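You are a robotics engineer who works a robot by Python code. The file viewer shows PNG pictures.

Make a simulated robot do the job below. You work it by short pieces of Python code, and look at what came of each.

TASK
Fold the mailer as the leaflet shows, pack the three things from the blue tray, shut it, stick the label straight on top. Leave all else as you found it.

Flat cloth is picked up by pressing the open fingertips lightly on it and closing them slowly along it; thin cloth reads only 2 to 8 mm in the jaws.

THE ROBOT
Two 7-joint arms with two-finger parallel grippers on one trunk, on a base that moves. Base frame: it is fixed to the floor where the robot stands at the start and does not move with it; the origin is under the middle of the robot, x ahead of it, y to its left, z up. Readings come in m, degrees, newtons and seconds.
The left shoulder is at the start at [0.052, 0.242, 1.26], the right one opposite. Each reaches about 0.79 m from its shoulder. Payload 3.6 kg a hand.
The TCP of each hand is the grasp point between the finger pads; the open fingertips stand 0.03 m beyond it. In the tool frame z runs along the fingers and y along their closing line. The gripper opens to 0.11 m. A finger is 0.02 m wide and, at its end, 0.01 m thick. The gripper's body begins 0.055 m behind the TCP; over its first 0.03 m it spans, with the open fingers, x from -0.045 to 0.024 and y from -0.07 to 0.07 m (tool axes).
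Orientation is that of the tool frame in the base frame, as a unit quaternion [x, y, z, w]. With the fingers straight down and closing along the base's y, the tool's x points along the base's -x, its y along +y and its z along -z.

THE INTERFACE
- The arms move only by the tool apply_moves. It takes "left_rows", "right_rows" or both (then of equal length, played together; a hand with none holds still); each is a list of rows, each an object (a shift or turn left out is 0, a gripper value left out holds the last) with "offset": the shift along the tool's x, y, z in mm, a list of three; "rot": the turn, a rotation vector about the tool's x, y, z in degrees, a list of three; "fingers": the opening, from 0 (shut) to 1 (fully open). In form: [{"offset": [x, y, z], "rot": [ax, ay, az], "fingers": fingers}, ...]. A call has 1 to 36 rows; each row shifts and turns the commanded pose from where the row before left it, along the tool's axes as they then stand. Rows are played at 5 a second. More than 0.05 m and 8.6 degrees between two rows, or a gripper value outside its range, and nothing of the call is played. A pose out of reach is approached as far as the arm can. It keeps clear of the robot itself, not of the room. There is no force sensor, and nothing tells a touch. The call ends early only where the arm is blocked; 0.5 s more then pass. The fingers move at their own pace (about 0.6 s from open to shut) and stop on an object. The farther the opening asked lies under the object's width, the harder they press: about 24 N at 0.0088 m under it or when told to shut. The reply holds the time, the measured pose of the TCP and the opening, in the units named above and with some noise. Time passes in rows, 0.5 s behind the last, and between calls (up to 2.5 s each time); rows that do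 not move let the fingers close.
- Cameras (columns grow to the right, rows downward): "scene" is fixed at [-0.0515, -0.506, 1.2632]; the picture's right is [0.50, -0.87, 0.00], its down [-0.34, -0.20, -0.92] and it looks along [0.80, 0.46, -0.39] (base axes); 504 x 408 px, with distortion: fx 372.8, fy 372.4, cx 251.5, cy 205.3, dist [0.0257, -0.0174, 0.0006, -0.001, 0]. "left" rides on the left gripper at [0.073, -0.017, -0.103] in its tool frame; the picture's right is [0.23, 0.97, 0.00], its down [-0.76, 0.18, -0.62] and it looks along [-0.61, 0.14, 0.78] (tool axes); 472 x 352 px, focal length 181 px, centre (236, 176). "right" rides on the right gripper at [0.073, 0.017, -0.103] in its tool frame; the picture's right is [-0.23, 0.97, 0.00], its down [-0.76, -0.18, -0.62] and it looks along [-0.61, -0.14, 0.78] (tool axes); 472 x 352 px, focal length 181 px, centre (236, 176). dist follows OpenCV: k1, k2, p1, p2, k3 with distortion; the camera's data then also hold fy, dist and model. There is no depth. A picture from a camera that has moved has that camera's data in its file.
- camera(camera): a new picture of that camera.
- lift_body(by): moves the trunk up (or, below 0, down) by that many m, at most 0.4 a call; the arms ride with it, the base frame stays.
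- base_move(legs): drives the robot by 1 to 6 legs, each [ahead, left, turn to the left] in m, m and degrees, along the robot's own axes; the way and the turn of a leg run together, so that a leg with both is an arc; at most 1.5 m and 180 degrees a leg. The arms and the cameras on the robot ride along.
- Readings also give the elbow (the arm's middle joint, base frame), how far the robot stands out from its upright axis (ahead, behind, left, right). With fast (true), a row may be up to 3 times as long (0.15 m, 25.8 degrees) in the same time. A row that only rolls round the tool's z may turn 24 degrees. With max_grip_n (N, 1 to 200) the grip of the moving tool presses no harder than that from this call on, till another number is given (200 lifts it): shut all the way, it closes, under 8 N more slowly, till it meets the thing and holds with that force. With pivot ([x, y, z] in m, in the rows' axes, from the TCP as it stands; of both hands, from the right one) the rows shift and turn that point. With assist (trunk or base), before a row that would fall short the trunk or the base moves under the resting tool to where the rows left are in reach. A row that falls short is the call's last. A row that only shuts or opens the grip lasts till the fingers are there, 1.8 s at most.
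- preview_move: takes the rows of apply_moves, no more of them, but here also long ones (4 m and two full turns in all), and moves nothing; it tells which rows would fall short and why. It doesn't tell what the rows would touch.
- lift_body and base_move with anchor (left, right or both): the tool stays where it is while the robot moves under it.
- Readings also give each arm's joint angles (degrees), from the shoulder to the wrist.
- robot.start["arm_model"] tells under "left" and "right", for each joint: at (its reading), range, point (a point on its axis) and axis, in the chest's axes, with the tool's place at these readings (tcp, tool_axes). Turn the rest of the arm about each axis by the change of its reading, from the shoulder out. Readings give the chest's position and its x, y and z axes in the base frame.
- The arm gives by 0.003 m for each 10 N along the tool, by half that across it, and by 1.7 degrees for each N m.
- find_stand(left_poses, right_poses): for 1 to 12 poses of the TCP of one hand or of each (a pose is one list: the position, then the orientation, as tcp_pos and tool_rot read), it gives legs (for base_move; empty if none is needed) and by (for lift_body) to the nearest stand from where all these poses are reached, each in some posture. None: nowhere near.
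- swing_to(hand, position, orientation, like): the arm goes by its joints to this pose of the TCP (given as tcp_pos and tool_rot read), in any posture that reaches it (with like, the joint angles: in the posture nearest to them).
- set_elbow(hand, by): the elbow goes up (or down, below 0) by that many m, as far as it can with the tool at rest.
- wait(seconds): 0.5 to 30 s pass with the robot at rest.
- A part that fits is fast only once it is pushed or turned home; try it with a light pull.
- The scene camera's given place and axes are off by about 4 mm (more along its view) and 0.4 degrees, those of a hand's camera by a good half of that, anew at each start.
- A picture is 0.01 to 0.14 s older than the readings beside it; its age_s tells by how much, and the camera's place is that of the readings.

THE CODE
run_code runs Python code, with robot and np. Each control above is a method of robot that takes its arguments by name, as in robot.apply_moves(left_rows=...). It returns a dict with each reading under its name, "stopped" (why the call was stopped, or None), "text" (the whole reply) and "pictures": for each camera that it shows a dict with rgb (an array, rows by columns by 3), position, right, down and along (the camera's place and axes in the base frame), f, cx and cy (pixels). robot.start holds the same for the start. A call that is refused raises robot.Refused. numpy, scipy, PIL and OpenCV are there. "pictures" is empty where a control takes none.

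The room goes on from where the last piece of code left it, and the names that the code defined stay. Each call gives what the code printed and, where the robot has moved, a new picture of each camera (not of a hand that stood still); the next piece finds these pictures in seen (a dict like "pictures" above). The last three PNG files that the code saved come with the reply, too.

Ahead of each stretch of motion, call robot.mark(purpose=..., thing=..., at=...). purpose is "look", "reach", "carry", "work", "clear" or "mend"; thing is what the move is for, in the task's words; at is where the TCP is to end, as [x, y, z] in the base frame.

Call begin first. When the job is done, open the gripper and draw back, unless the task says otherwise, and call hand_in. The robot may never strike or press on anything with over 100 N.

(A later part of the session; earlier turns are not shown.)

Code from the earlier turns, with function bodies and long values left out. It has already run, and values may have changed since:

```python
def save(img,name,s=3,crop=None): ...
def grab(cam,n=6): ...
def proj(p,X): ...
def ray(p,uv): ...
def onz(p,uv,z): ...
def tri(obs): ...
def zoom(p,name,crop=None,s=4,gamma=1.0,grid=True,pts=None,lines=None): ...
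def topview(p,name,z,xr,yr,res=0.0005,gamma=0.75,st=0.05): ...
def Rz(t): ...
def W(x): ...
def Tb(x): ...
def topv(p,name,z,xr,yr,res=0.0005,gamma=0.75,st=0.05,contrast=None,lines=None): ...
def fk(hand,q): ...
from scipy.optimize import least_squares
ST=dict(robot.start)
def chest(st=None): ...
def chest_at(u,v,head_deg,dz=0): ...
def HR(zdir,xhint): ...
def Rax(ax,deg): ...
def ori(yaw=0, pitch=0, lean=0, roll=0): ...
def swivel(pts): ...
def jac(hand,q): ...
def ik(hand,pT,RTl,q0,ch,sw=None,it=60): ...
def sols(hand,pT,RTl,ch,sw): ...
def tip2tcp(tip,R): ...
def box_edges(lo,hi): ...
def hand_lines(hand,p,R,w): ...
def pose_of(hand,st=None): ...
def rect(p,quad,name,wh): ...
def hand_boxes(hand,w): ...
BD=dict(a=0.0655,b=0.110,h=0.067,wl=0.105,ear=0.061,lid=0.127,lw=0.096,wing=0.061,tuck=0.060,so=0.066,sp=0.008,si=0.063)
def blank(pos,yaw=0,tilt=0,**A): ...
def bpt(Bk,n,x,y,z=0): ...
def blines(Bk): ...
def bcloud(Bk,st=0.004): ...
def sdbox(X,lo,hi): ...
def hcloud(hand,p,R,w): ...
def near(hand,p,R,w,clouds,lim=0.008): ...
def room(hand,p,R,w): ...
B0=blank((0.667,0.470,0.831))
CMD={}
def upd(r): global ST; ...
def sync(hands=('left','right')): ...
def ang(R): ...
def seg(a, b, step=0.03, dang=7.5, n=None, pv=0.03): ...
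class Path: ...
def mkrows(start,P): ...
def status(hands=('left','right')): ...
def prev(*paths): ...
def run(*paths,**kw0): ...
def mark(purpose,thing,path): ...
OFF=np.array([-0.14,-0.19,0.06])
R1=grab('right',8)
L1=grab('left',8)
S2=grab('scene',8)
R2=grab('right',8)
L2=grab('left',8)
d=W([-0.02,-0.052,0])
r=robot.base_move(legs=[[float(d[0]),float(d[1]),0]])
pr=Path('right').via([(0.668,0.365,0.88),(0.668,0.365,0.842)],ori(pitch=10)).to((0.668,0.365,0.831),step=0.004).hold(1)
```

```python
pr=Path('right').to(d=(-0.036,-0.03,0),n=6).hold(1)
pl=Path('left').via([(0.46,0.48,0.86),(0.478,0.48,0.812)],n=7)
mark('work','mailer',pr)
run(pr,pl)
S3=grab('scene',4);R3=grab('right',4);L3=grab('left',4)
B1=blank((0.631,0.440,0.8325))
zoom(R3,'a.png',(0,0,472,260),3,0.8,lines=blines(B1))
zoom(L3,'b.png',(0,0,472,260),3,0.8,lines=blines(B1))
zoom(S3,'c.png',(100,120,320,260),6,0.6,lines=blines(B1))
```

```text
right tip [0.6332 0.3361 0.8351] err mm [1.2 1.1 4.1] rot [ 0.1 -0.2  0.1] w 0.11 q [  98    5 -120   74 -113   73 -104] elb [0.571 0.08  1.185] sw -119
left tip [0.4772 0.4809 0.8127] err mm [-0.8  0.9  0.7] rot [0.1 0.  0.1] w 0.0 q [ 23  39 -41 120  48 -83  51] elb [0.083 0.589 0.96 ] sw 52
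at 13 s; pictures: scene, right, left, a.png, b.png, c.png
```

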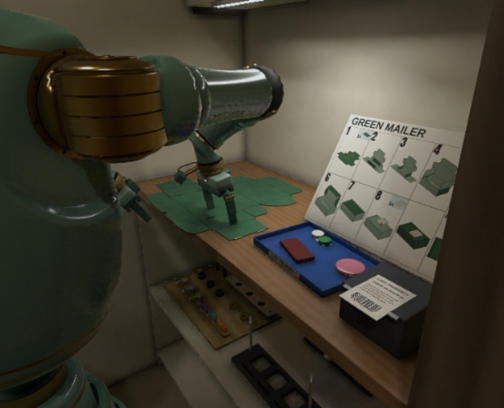

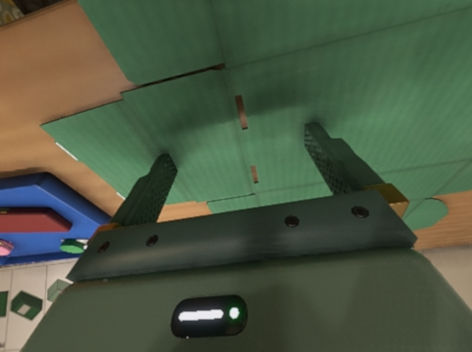

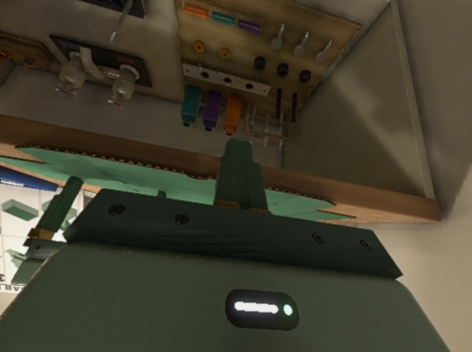

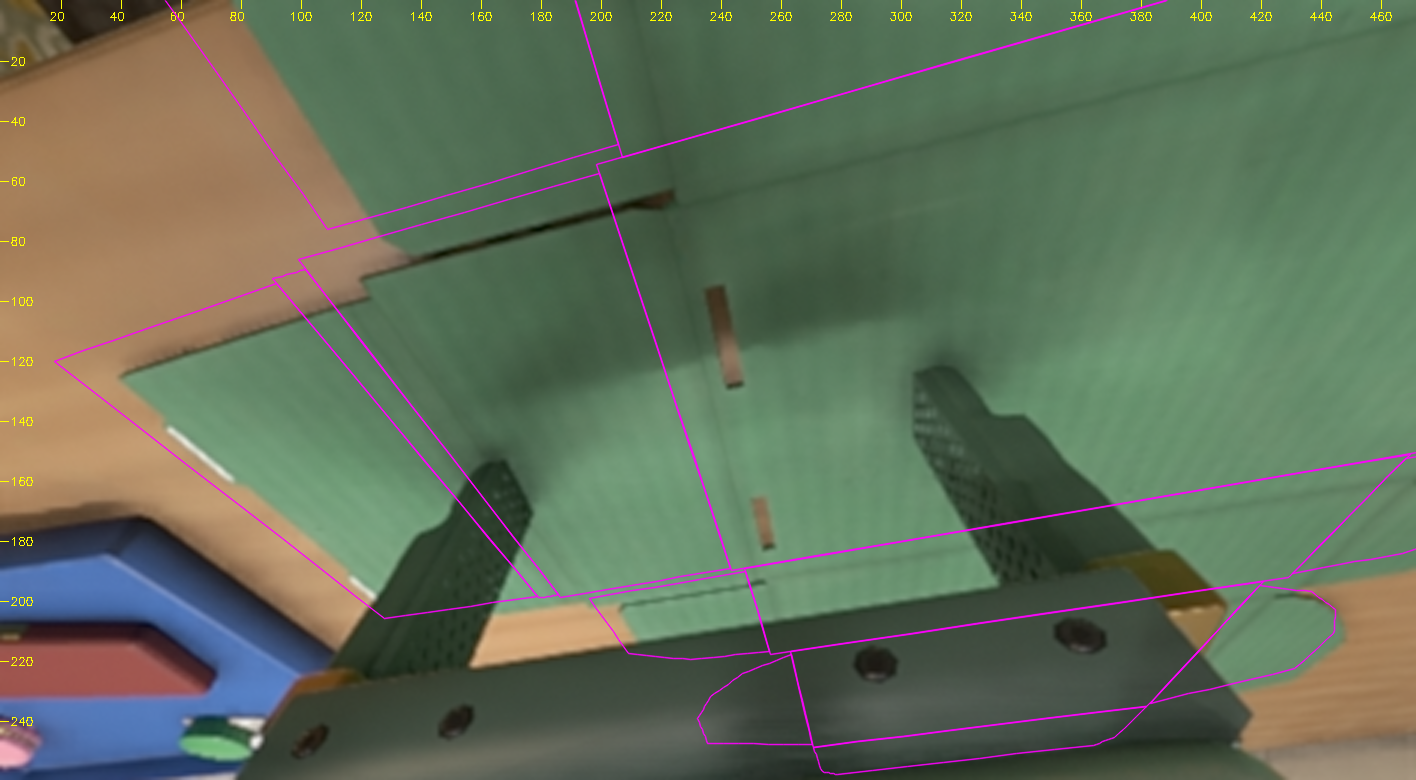

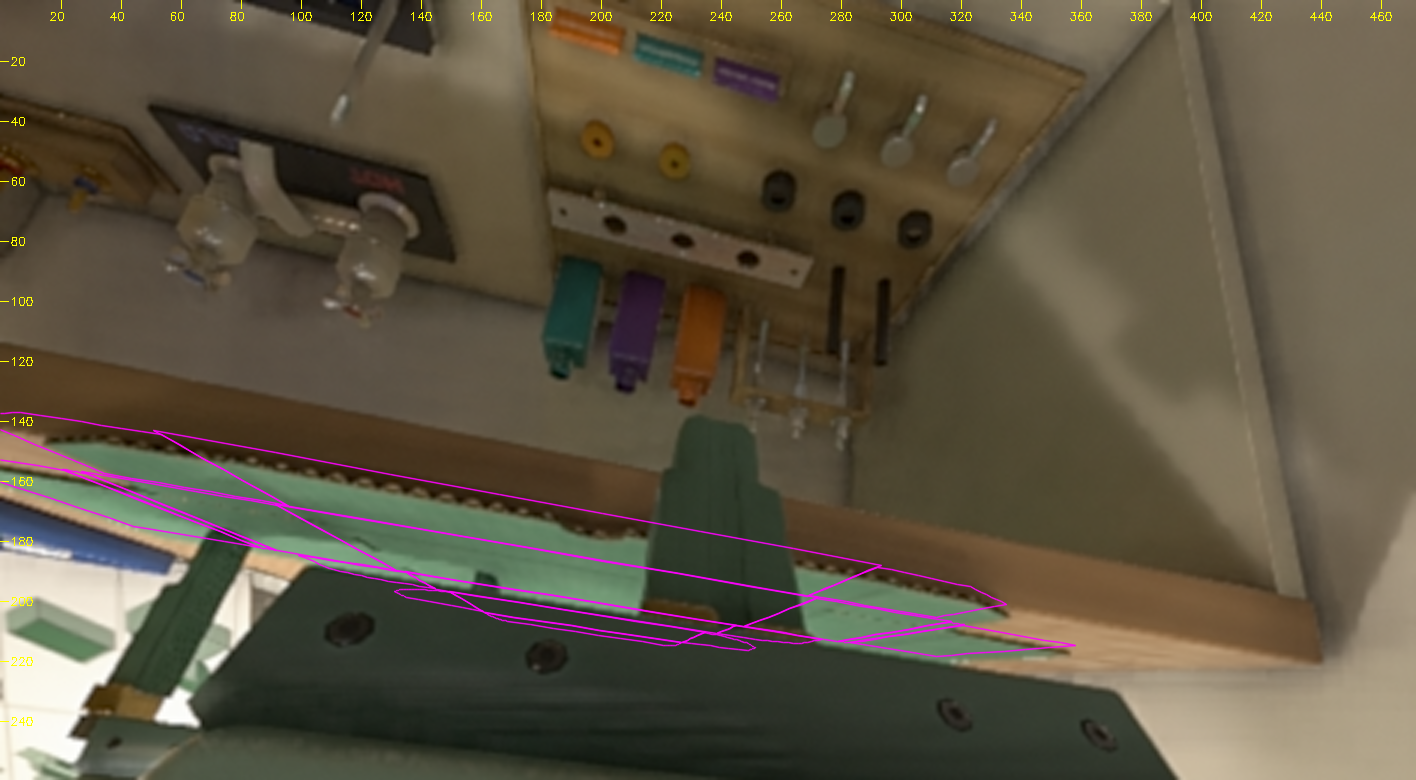

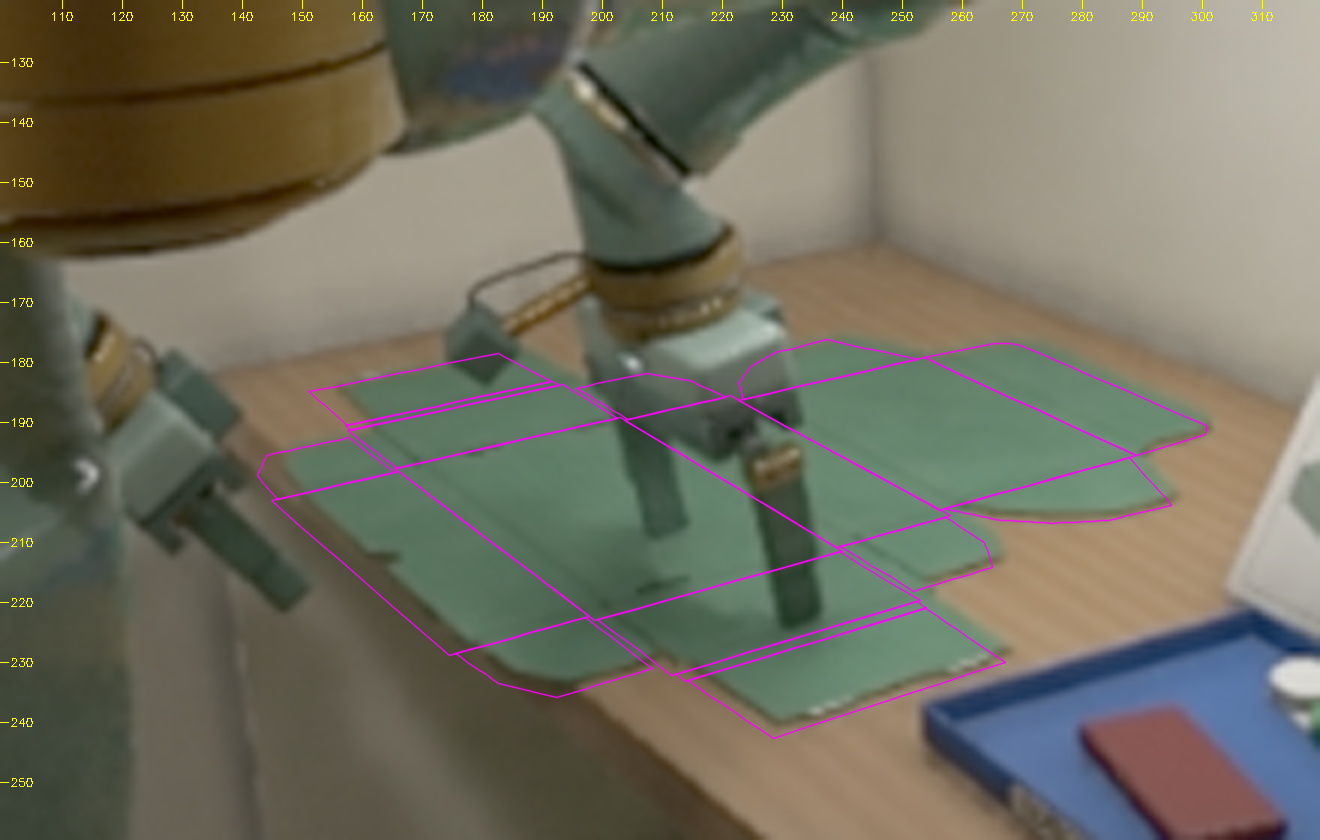

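```python
topv(R2,'a.png',0.8325,(0.56,0.96),(0.2,0.68),0.00035,contrast=1.5,st=0.02,lines=[Tb(l) for l in blines(B0)])
topv(R3,'b.png',0.8325,(0.52,0.76),(0.18,0.56),0.00028,contrast=1.5,st=0.02)
zoom(L3,'c.png',(0,130,240,220),6,0.8)
```

```text
at 13 s; pictures: a.png, b.png, c.png
```

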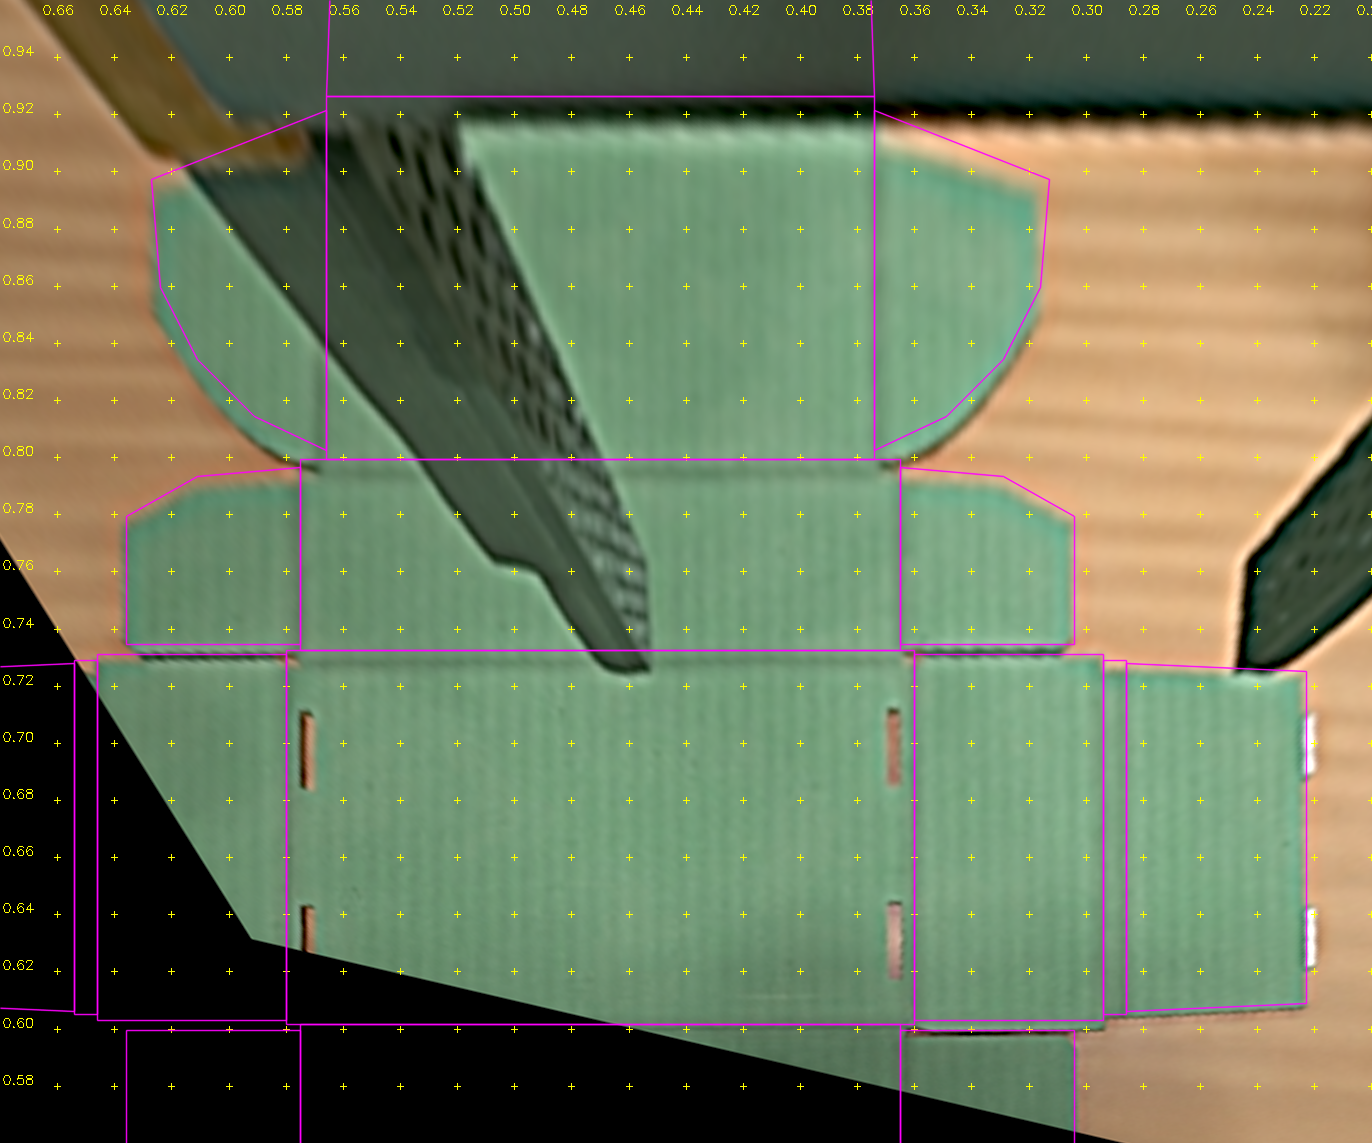

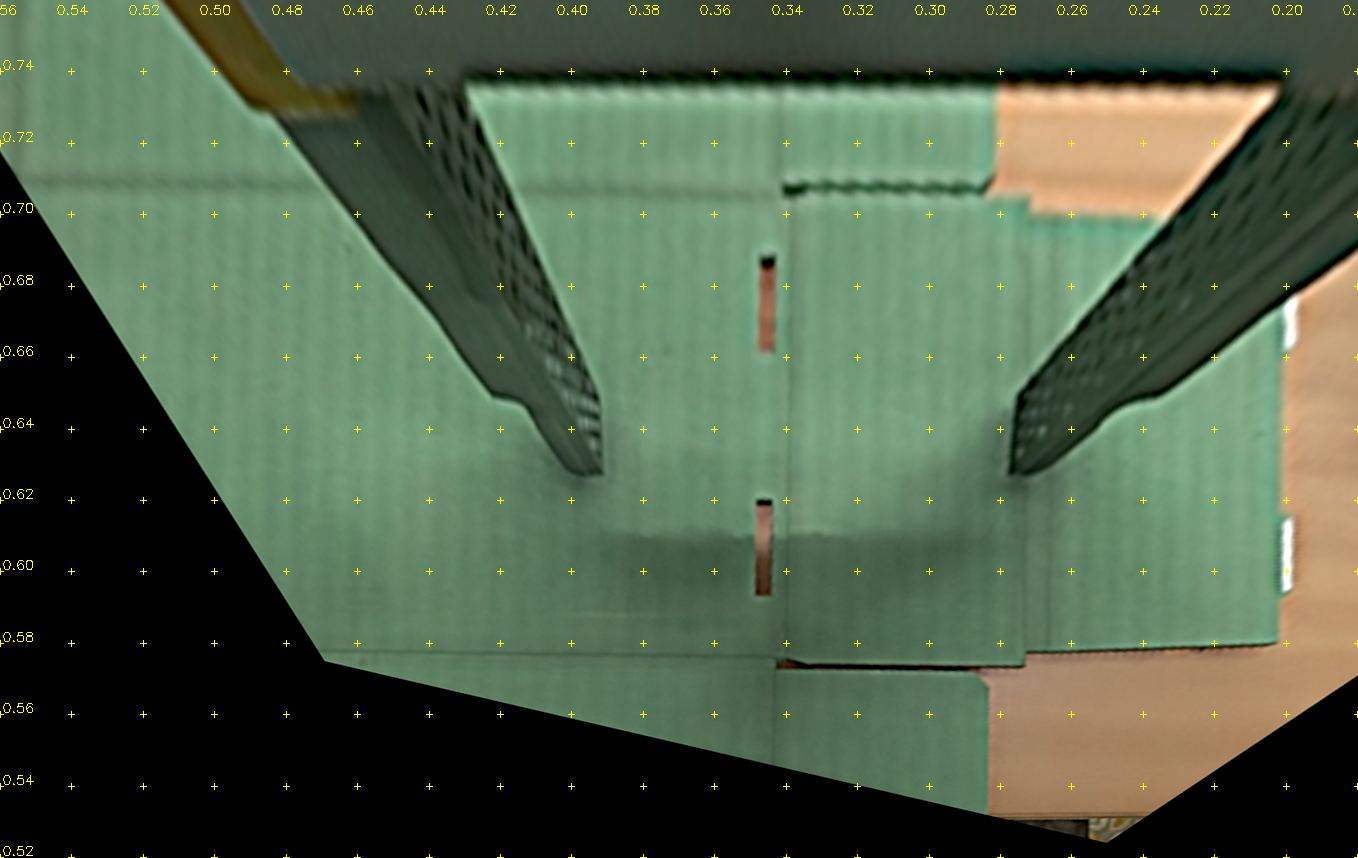

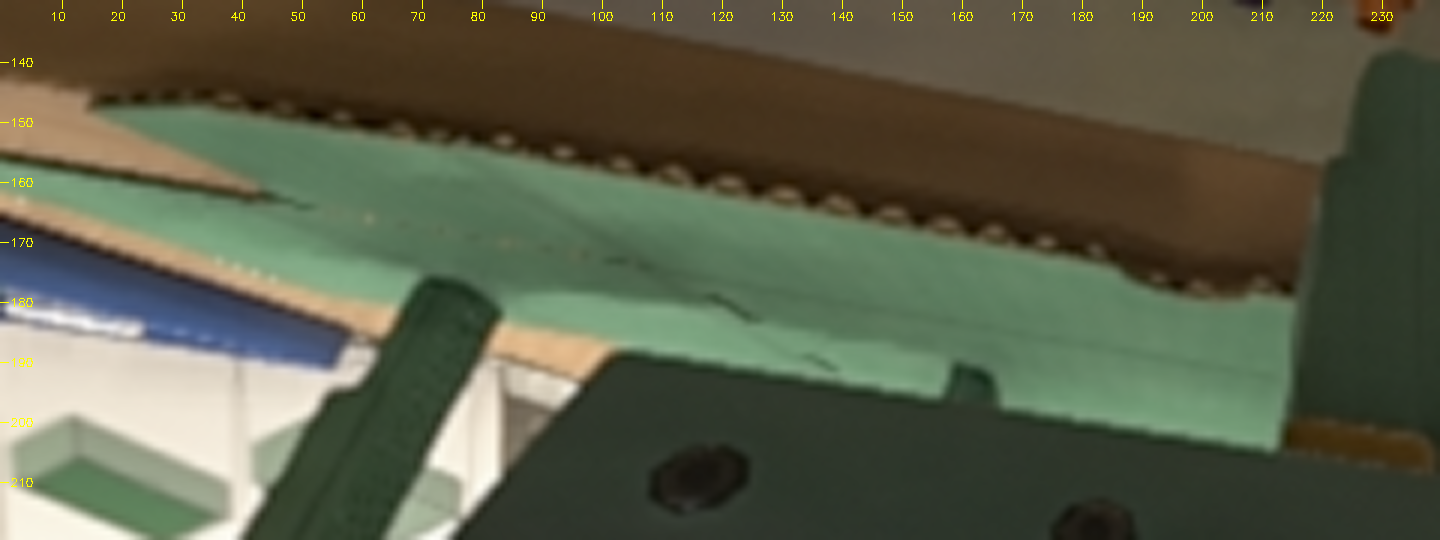

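```python
BD.update(a=0.0645,b=0.109,h=0.0655,wl=0.105,ear=0.0595,lid=0.127,lw=0.0975,wing=0.058,tuck=0.060,so=0.066,sp=0.0065,si=0.0645)
def blank(pos,yaw=0,tilt=0,roll=0,**A):
    d=BD;g=lambda k:A.get(k,0.);out={}
    R0=Rax([0,0,1],yaw)@Rax([0,1,0],-tilt)@Rax([1,0,0],roll);p0=np.array(pos,float)
    def child(par,o,xdir,ang):
        R,p=par;x=np.array(xdir,float);Rl=np.stack([x,np.cross([0,0,1],x),[0,0,1]],1)
        return R@Rl@Rax([0,1,0],-ang),p+R@np.array(o,float)
    def put(n,F,poly): out[n]=(F[0],F[1],np.array(poly,float))
    B=(R0,p0);put('base',B,[(-d['a'],-d['b']),(d['a'],-d['b']),(d['a'],d['b']),(-d['a'],d['b'])])
    rc=lambda l,w:[(0,-w),(l,-w),(l,w),(0,w)]
    for n,sx in (('F',-1),('B',1)):
        F=child(B,(sx*d['a'],0,0),(sx,0,0),g(n));put(n,F,rc(d['h'],d['wl']))
        for m,sy in (('L',1),('R',-1)):
            s=sy*sx;E=child(F,(0,s*d['wl'],0),(0,s,0),g(n+m))
            put(n+m,E,[(x,-s*y) for x,y in [(0,0.003),(d['ear']-.003,0.003),(d['ear'],0.007),(d['ear'],0.048),(0.036,0.061),(0,0.0635)]])
    Lf=child(F,(d['h'],0,0),(1,0,0),g('lid'));put('lid',Lf,rc(d['lid'],d['lw']))
    put('tuck',child(Lf,(d['lid'],0,0),(1,0,0),g('tuck')),[(0,-d['lw']),(0.05,-d['lw']+.002),(d['tuck'],-d['lw']+.012),(d['tuck'],d['lw']-.012),(0.05,d['lw']-.002),(0,d['lw'])])
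    for m,s in (('L',1),('R',-1)):
        E=child(Lf,(0,s*d['lw'],0),(0,s,0),g('W'+m))
        put('W'+m,E,[(x,-s*y) for x,y in [(0,0.002),(0.015,0.007),(0.03,0.018),(0.046,0.036),(0.056,0.056),(d['wing'],0.075),(d['wing']-.001,0.097),(0,0.118)]])
        O=child(B,(0,s*d['b'],0),(0,s,0),g('S'+m));put('S'+m,O,rc(d['so'],0.0655))
        Sp=child(O,(d['so'],0,0),(1,0,0),g('P'+m));put('P'+m,Sp,rc(d['sp'],0.0615))
        put('I'+m,child(Sp,(d['sp'],0,0),(1,0,0),g('I'+m)),[(0,-.0615),(d['si'],-.059),(d['si'],.059),(0,.0615)])
    return out
BS=dict(pos=[0.6425,0.4485,0.8325],yaw=-0.8)
def BK(**k): return blank(**{**BS,**k})
Rf=ori(pitch=35);dv=Rf[:,2];nv=-Rf[:,0]
def fw_tip(th,y=-0.042):
    B=BK(F=th)
    if th<55: C=bpt(B,'F',0.0645,y,-0.0025)+dv*(0.016-0.004*th/55)
    else: C=bpt(B,'F',0.0525-0.004*(th-55)/55,y,-0.003)
    return C-0.01*nv
pl=Path('left').to(fw_tip(0)+[-0.004,0,-0.002],n=3)
for th in list(range(4,108,8))+[108]: pl.to(fw_tip(th),n=1)
pl.hold(2)
for p,R,w in pl.P[::3]: print((p+0.03*R[:,2]).round(3),near('left',p,R,w,hcloud('right',*CMD['right']),0.03),room('left',p,R,w))
prev(pl);mark('work','mailer front wall',pl)
run(pl)
S4=grab('scene',3);R4=grab('right',3);L4=grab('left',3)
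zoom(R4,'a.png',(0,0,472,260),3,0.8,lines=blines(BK(F=108)))
zoom(L4,'b.png',(0,0,472,260),3,0.8,lines=blines(BK(F=108)))
zoom(S4,'c.png',(100,120,320,260),6,0.6,lines=blines(BK(F=108)))
```

```text
[0.489 0.484 0.811] [] {'table': 8170, 'wall': 202}
[0.515 0.492 0.816] [] {'table': 8170, 'wall': 193}
[0.52  0.492 0.843] [] {'table': 19, 'wall': 194}
[0.536 0.492 0.866] [] {'table': 30, 'wall': 194}
[0.555 0.492 0.875] [] {'table': 40, 'wall': 194}
[0.576 0.491 0.876] [] {'table': 40, 'wall': 194}
[0.583 0.491 0.874] [] {'table': 38, 'wall': 195}
left 19 every row is in reach
left tip [0.5815 0.4943 0.8736] err mm [-1.1  3.1 -0.4] rot [0.1 0.2 0.2] w 0.0 q [ 42  28 -42 105  59 -93  49] elb [0.192 0.581 0.976] sw 46
at 17 s; pictures: scene, left, a.png, b.png, c.png
```

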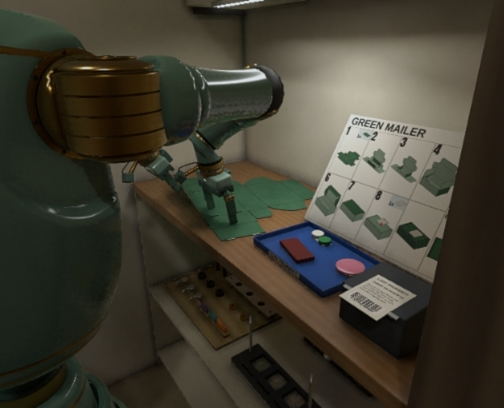

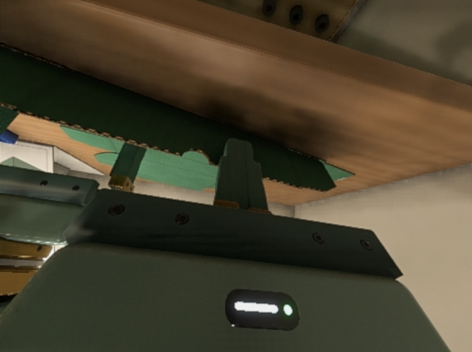

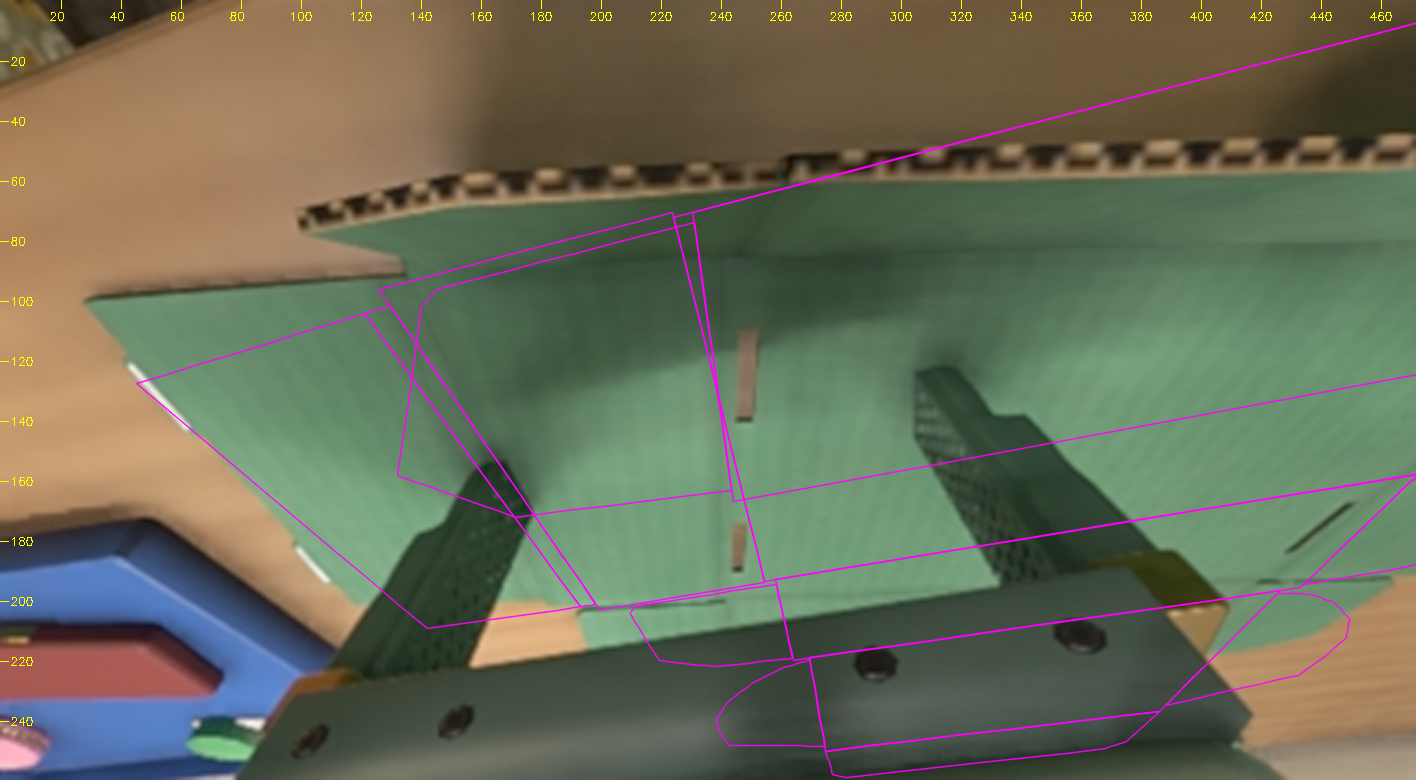

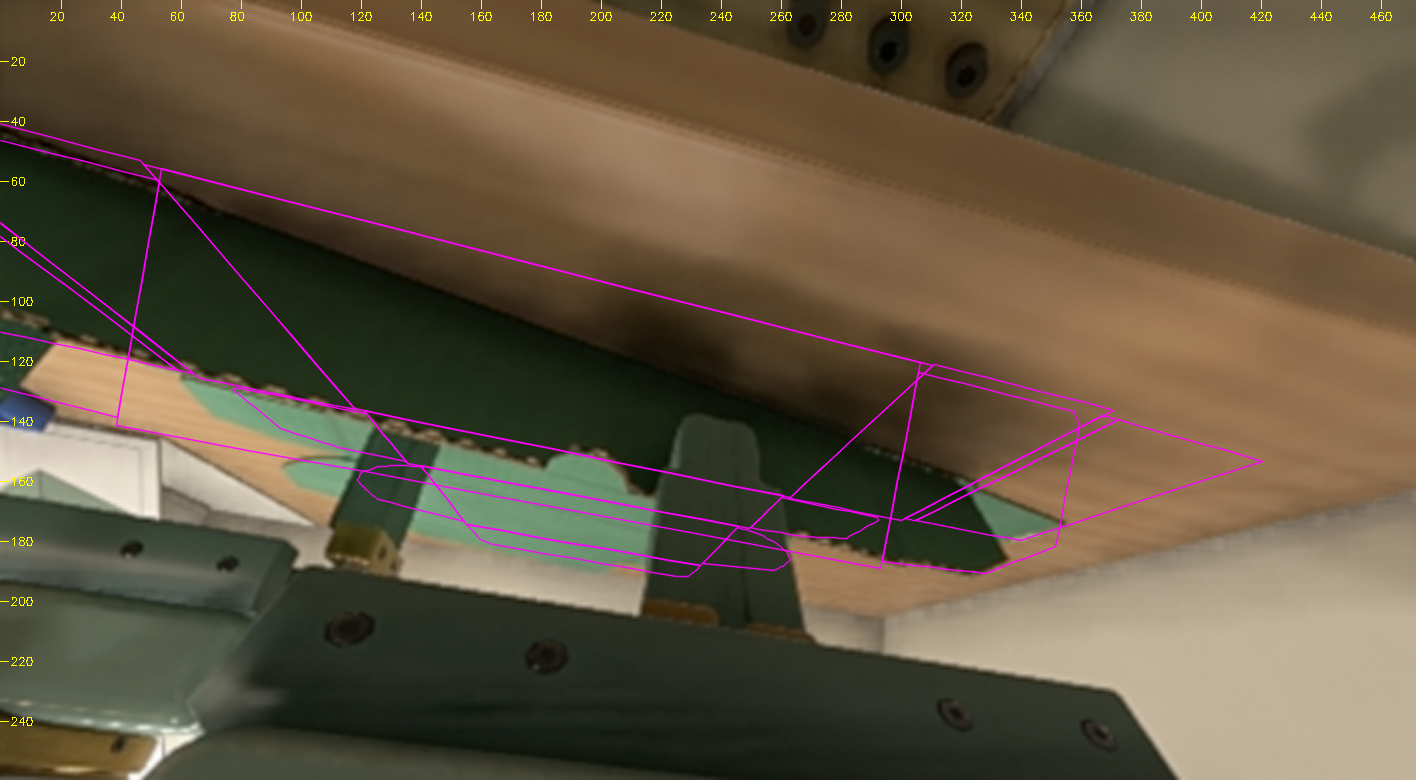

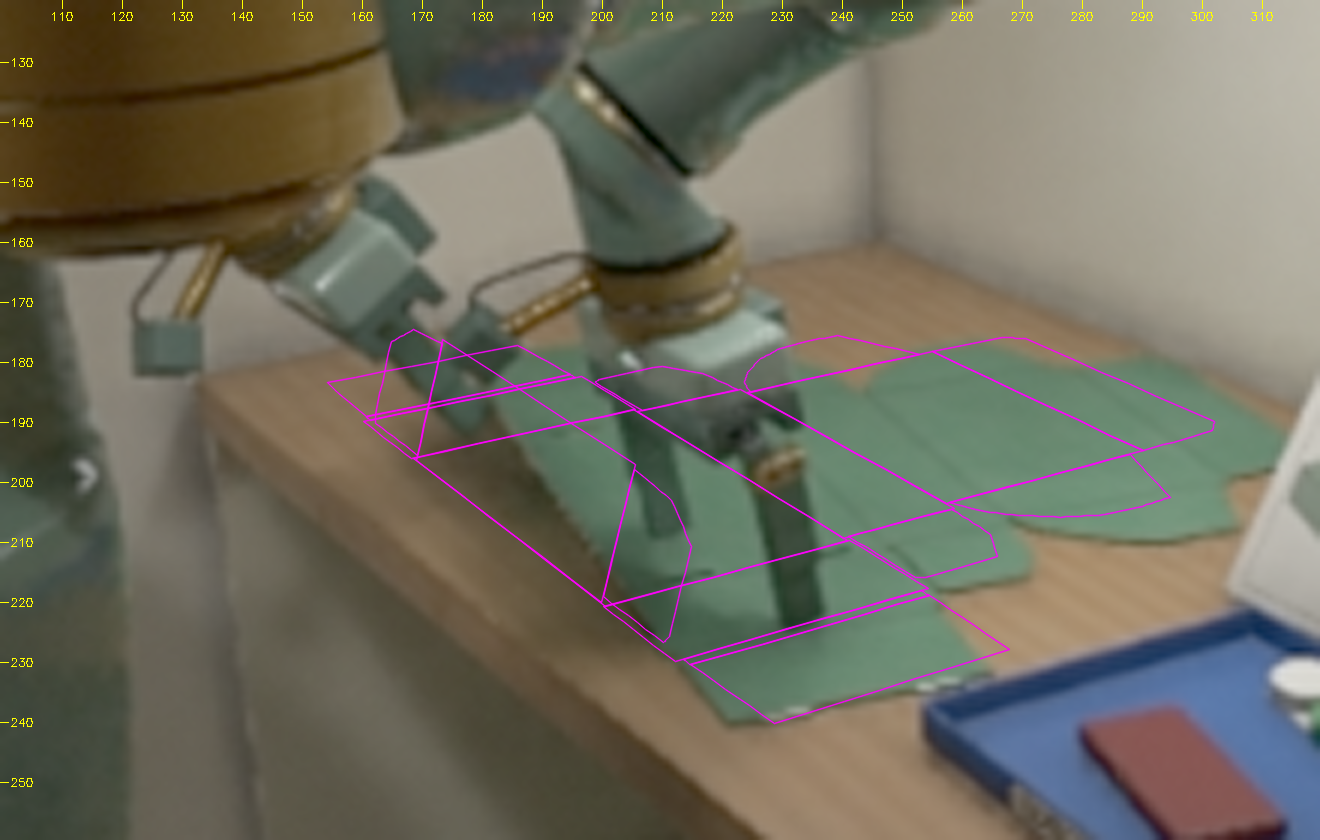

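```python
status();print(ST['robot x, y, heading'],ST['chest position'],ST['chest axes'])
def fit(obs,free,init=None,show=True):
    # obs: (picture, uv, panel, x, y[, z])
    base={**BS,**(init or {})};base['pos']=list(base['pos'])
    def mk(x):
        k=dict(base);k['pos']=list(base['pos'])
        for n,val in zip(free,x):
            if n in ('u','v','z'): k['pos']['uvz'.index(n)]=val/1000
            else: k[n]=val
        return k
    x0=[base['pos']['uvz'.index(n)]*1000 if n in ('u','v','z') else base.get(n,0.) for n in free]
    def f(x):
        B=blank(**mk(x));return np.concatenate([proj(o[0],W(bpt(B,*o[2:])))[0]-o[1] for o in obs])
    s=least_squares(f,x0,loss='soft_l1',f_scale=1.5);k=mk(s.x)
    if show: print(dict(zip(free,s.x.round(1))),'res',s.fun.round(1))
    return k
obs=[(R4,(28,99),'IR',BD['si'],-0.059),(R4,(249,109.5),'base',-0.047,-0.103),(R4,(246,174),'base',0.021,-0.103),(R4,(450,167.5),'base',0.021,0.103),(R4,(429,183),'base',0.047,0.103),
     (R4,(262,60),'F',BD['h'],0.105),(S4,(221,240),'IR',BD['si'],-0.059),(S4,(265.5,232),'IR',BD['si'],0.059)]
k=fit(obs,['u','v','yaw','F'],dict(F=70,yaw=-12));BS=k
zoom(R4,'a.png',(0,0,472,260),3,0.8,lines=blines(BK()))
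zoom(L4,'b.png',(0,0,472,260),3,0.8,lines=blines(BK())+hand_lines('right',*pose_of('right'),0.11)[:24])
zoom(S4,'c.png',(100,120,330,260),6,0.6,lines=blines(BK()))
```

```text
left tip [0.5815 0.4943 0.8736] err mm [-1.1  3.1 -0.4] rot [0.1 0.2 0.2] w 0.0 q [ 42  28 -42 105  59 -93  49] elb [0.192 0.581 0.976] sw 46
right tip [0.6333 0.3359 0.8348] err mm [1.3 0.9 3.8] rot [ 0.  -0.1 -0.4] w 0.1098 q [  98    5 -120   74 -113   73 -103] elb [0.575 0.078 1.184] sw -119
[0.1692, 0.0718, 0.2] [0.219, 0.0755, 1.2017] [[0.9909, -0.0001, -0.1345], [0.0001, 1.0, -0.0003], [0.1345, 0.0003, 0.9909]]
{'u': np.float64(672.2), 'v': np.float64(440.3), 'yaw': np.float64(-12.5), 'F': np.float64(62.9)} res [ 0.2  1.  -1.2  0.  -0.5 -0.2 -1.1 -2.1 -0.2 -1.2  0.8  0.  -1.1  0.6 -1.   0. ]
at 17 s; pictures: a.png, b.png, c.png
```

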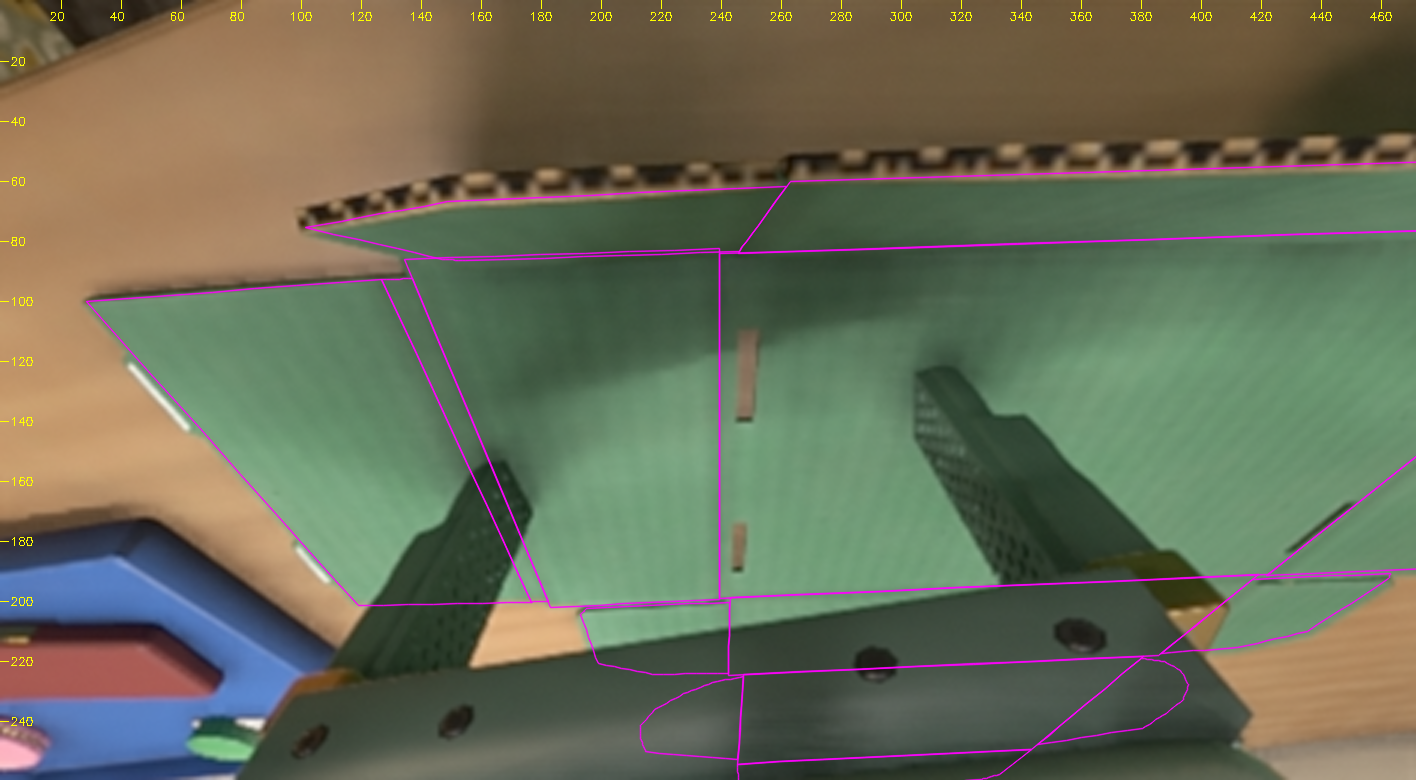

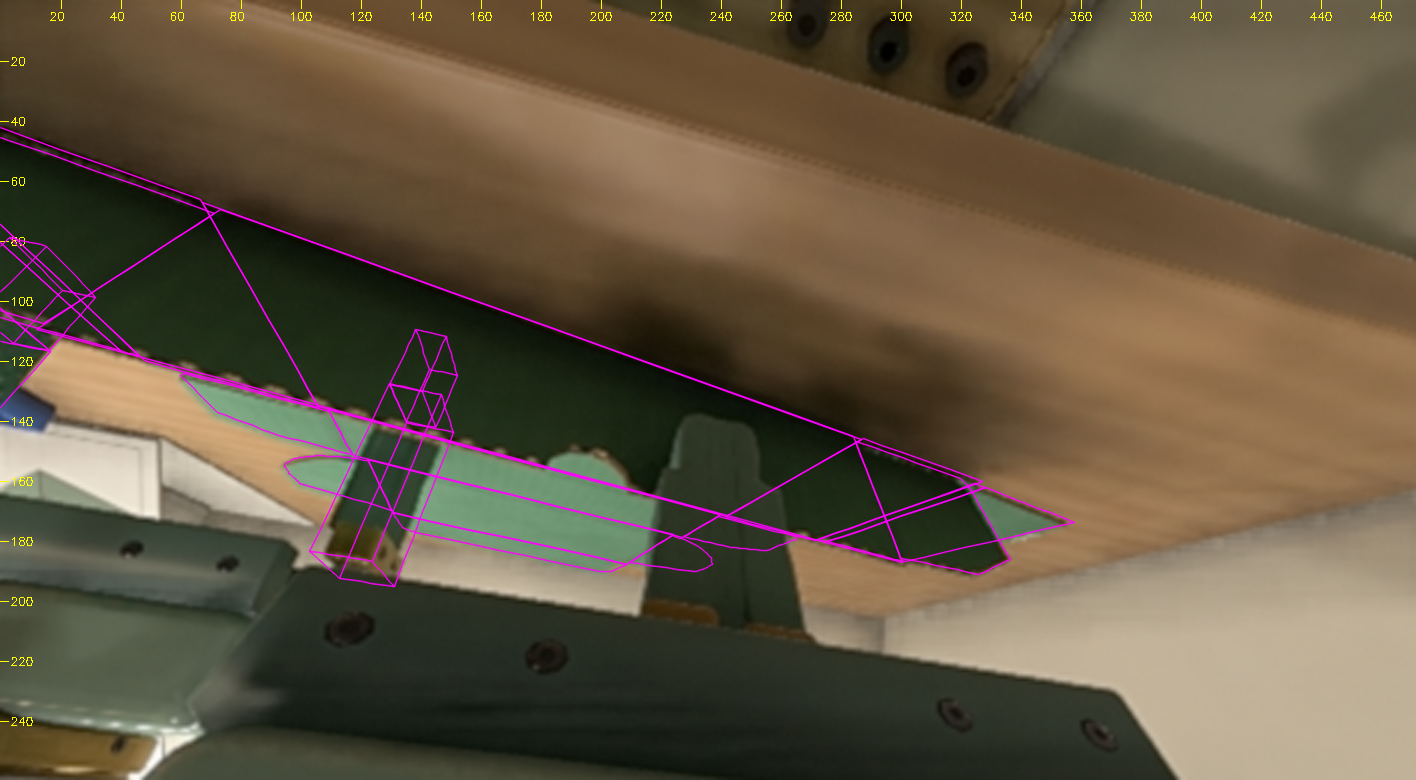

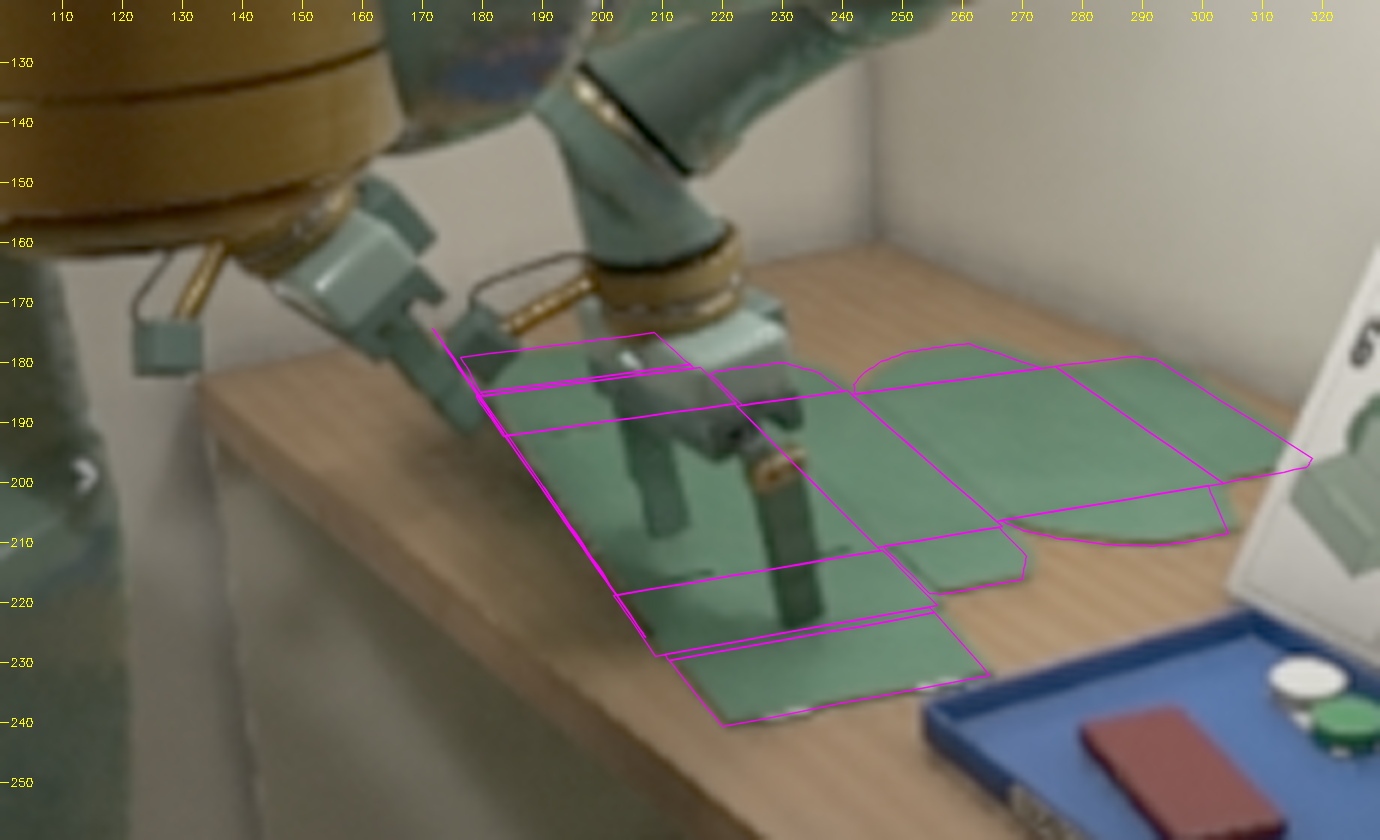

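```python
def toB(X,n='base',Bk=None):
    R,p,_=(Bk or BK())[n];return (np.array(X)-p)@R
tipL=CMD['left'][0]+0.03*CMD['left'][1][:,2]
print(toB(tipL+0.01*nv,'F'), toB(pose_of('left')[0]+0.03*dv+0.01*nv,'F'))
pr=Path('right').to(d=(0,0,-0.0045),n=1).hold(1)
pl=Path('left').hold(2)
for th in (70,78,86,94,101,108):
    pl.to(bpt(BK(F=th),'F',0.052,-0.030,-0.0045)-0.01*nv,n=1)
pl.hold(2)
for p,R,w in pl.P[::2]: print((p+0.03*R[:,2]).round(3),near('left',p,R,w,hcloud('right',*CMD['right']),0.04))
mark('mend','mailer front wall',pl)
run(pl,pr)
S5=grab('scene',3);R5=grab('right',3);L5=grab('left',3)
zoom(R5,'a.png',(0,0,472,260),3,0.8,lines=blines(BK(F=108)))
zoom(L5,'b.png',(0,0,472,260),3,0.8,lines=blines(BK(F=108)))
zoom(S5,'c.png',(100,120,330,260),6,0.6,lines=blines(BK(F=108)))
```

```text
[ 0.0539 -0.0321 -0.0017] [ 0.0544 -0.0347 -0.0033]
[0.583 0.491 0.874] [('back', 'body', np.float64(30.8))]
[0.586 0.488 0.874] [('body', 'body', np.float64(35.5)), ('back', 'body', np.float64(27.0))]
[0.6   0.485 0.878] [('body', 'body', np.float64(23.9)), ('back', 'body', np.float64(21.9))]
[0.613 0.482 0.879] [('body', 'body', np.float64(16.1)), ('back', 'body', np.float64(16.2)), ('back', 'back', np.float64(36.0))]
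[0.619 0.481 0.878] [('body', 'body', np.float64(14.1)), ('back', 'body', np.float64(15.1)), ('back', 'back', np.float64(29.9))]
left tip [0.6172 0.4826 0.8783] err mm [-1.9  1.6  0.7] rot [0.3 0.1 0.1] w 0.0 q [ 46  22 -43  97  58 -92  48] elb [0.226 0.562 0.979] sw 44
right tip [0.6335 0.3359 0.8345] err mm [1.5 0.9 8. ] rot [-0.1 -0.1 -0.5] w 0.1098 q [  98    5 -120   74 -112   73 -103] elb [0.574 0.077 1.183] sw -119
at 19 s; pictures: scene, left, a.png, b.png, c.png
```

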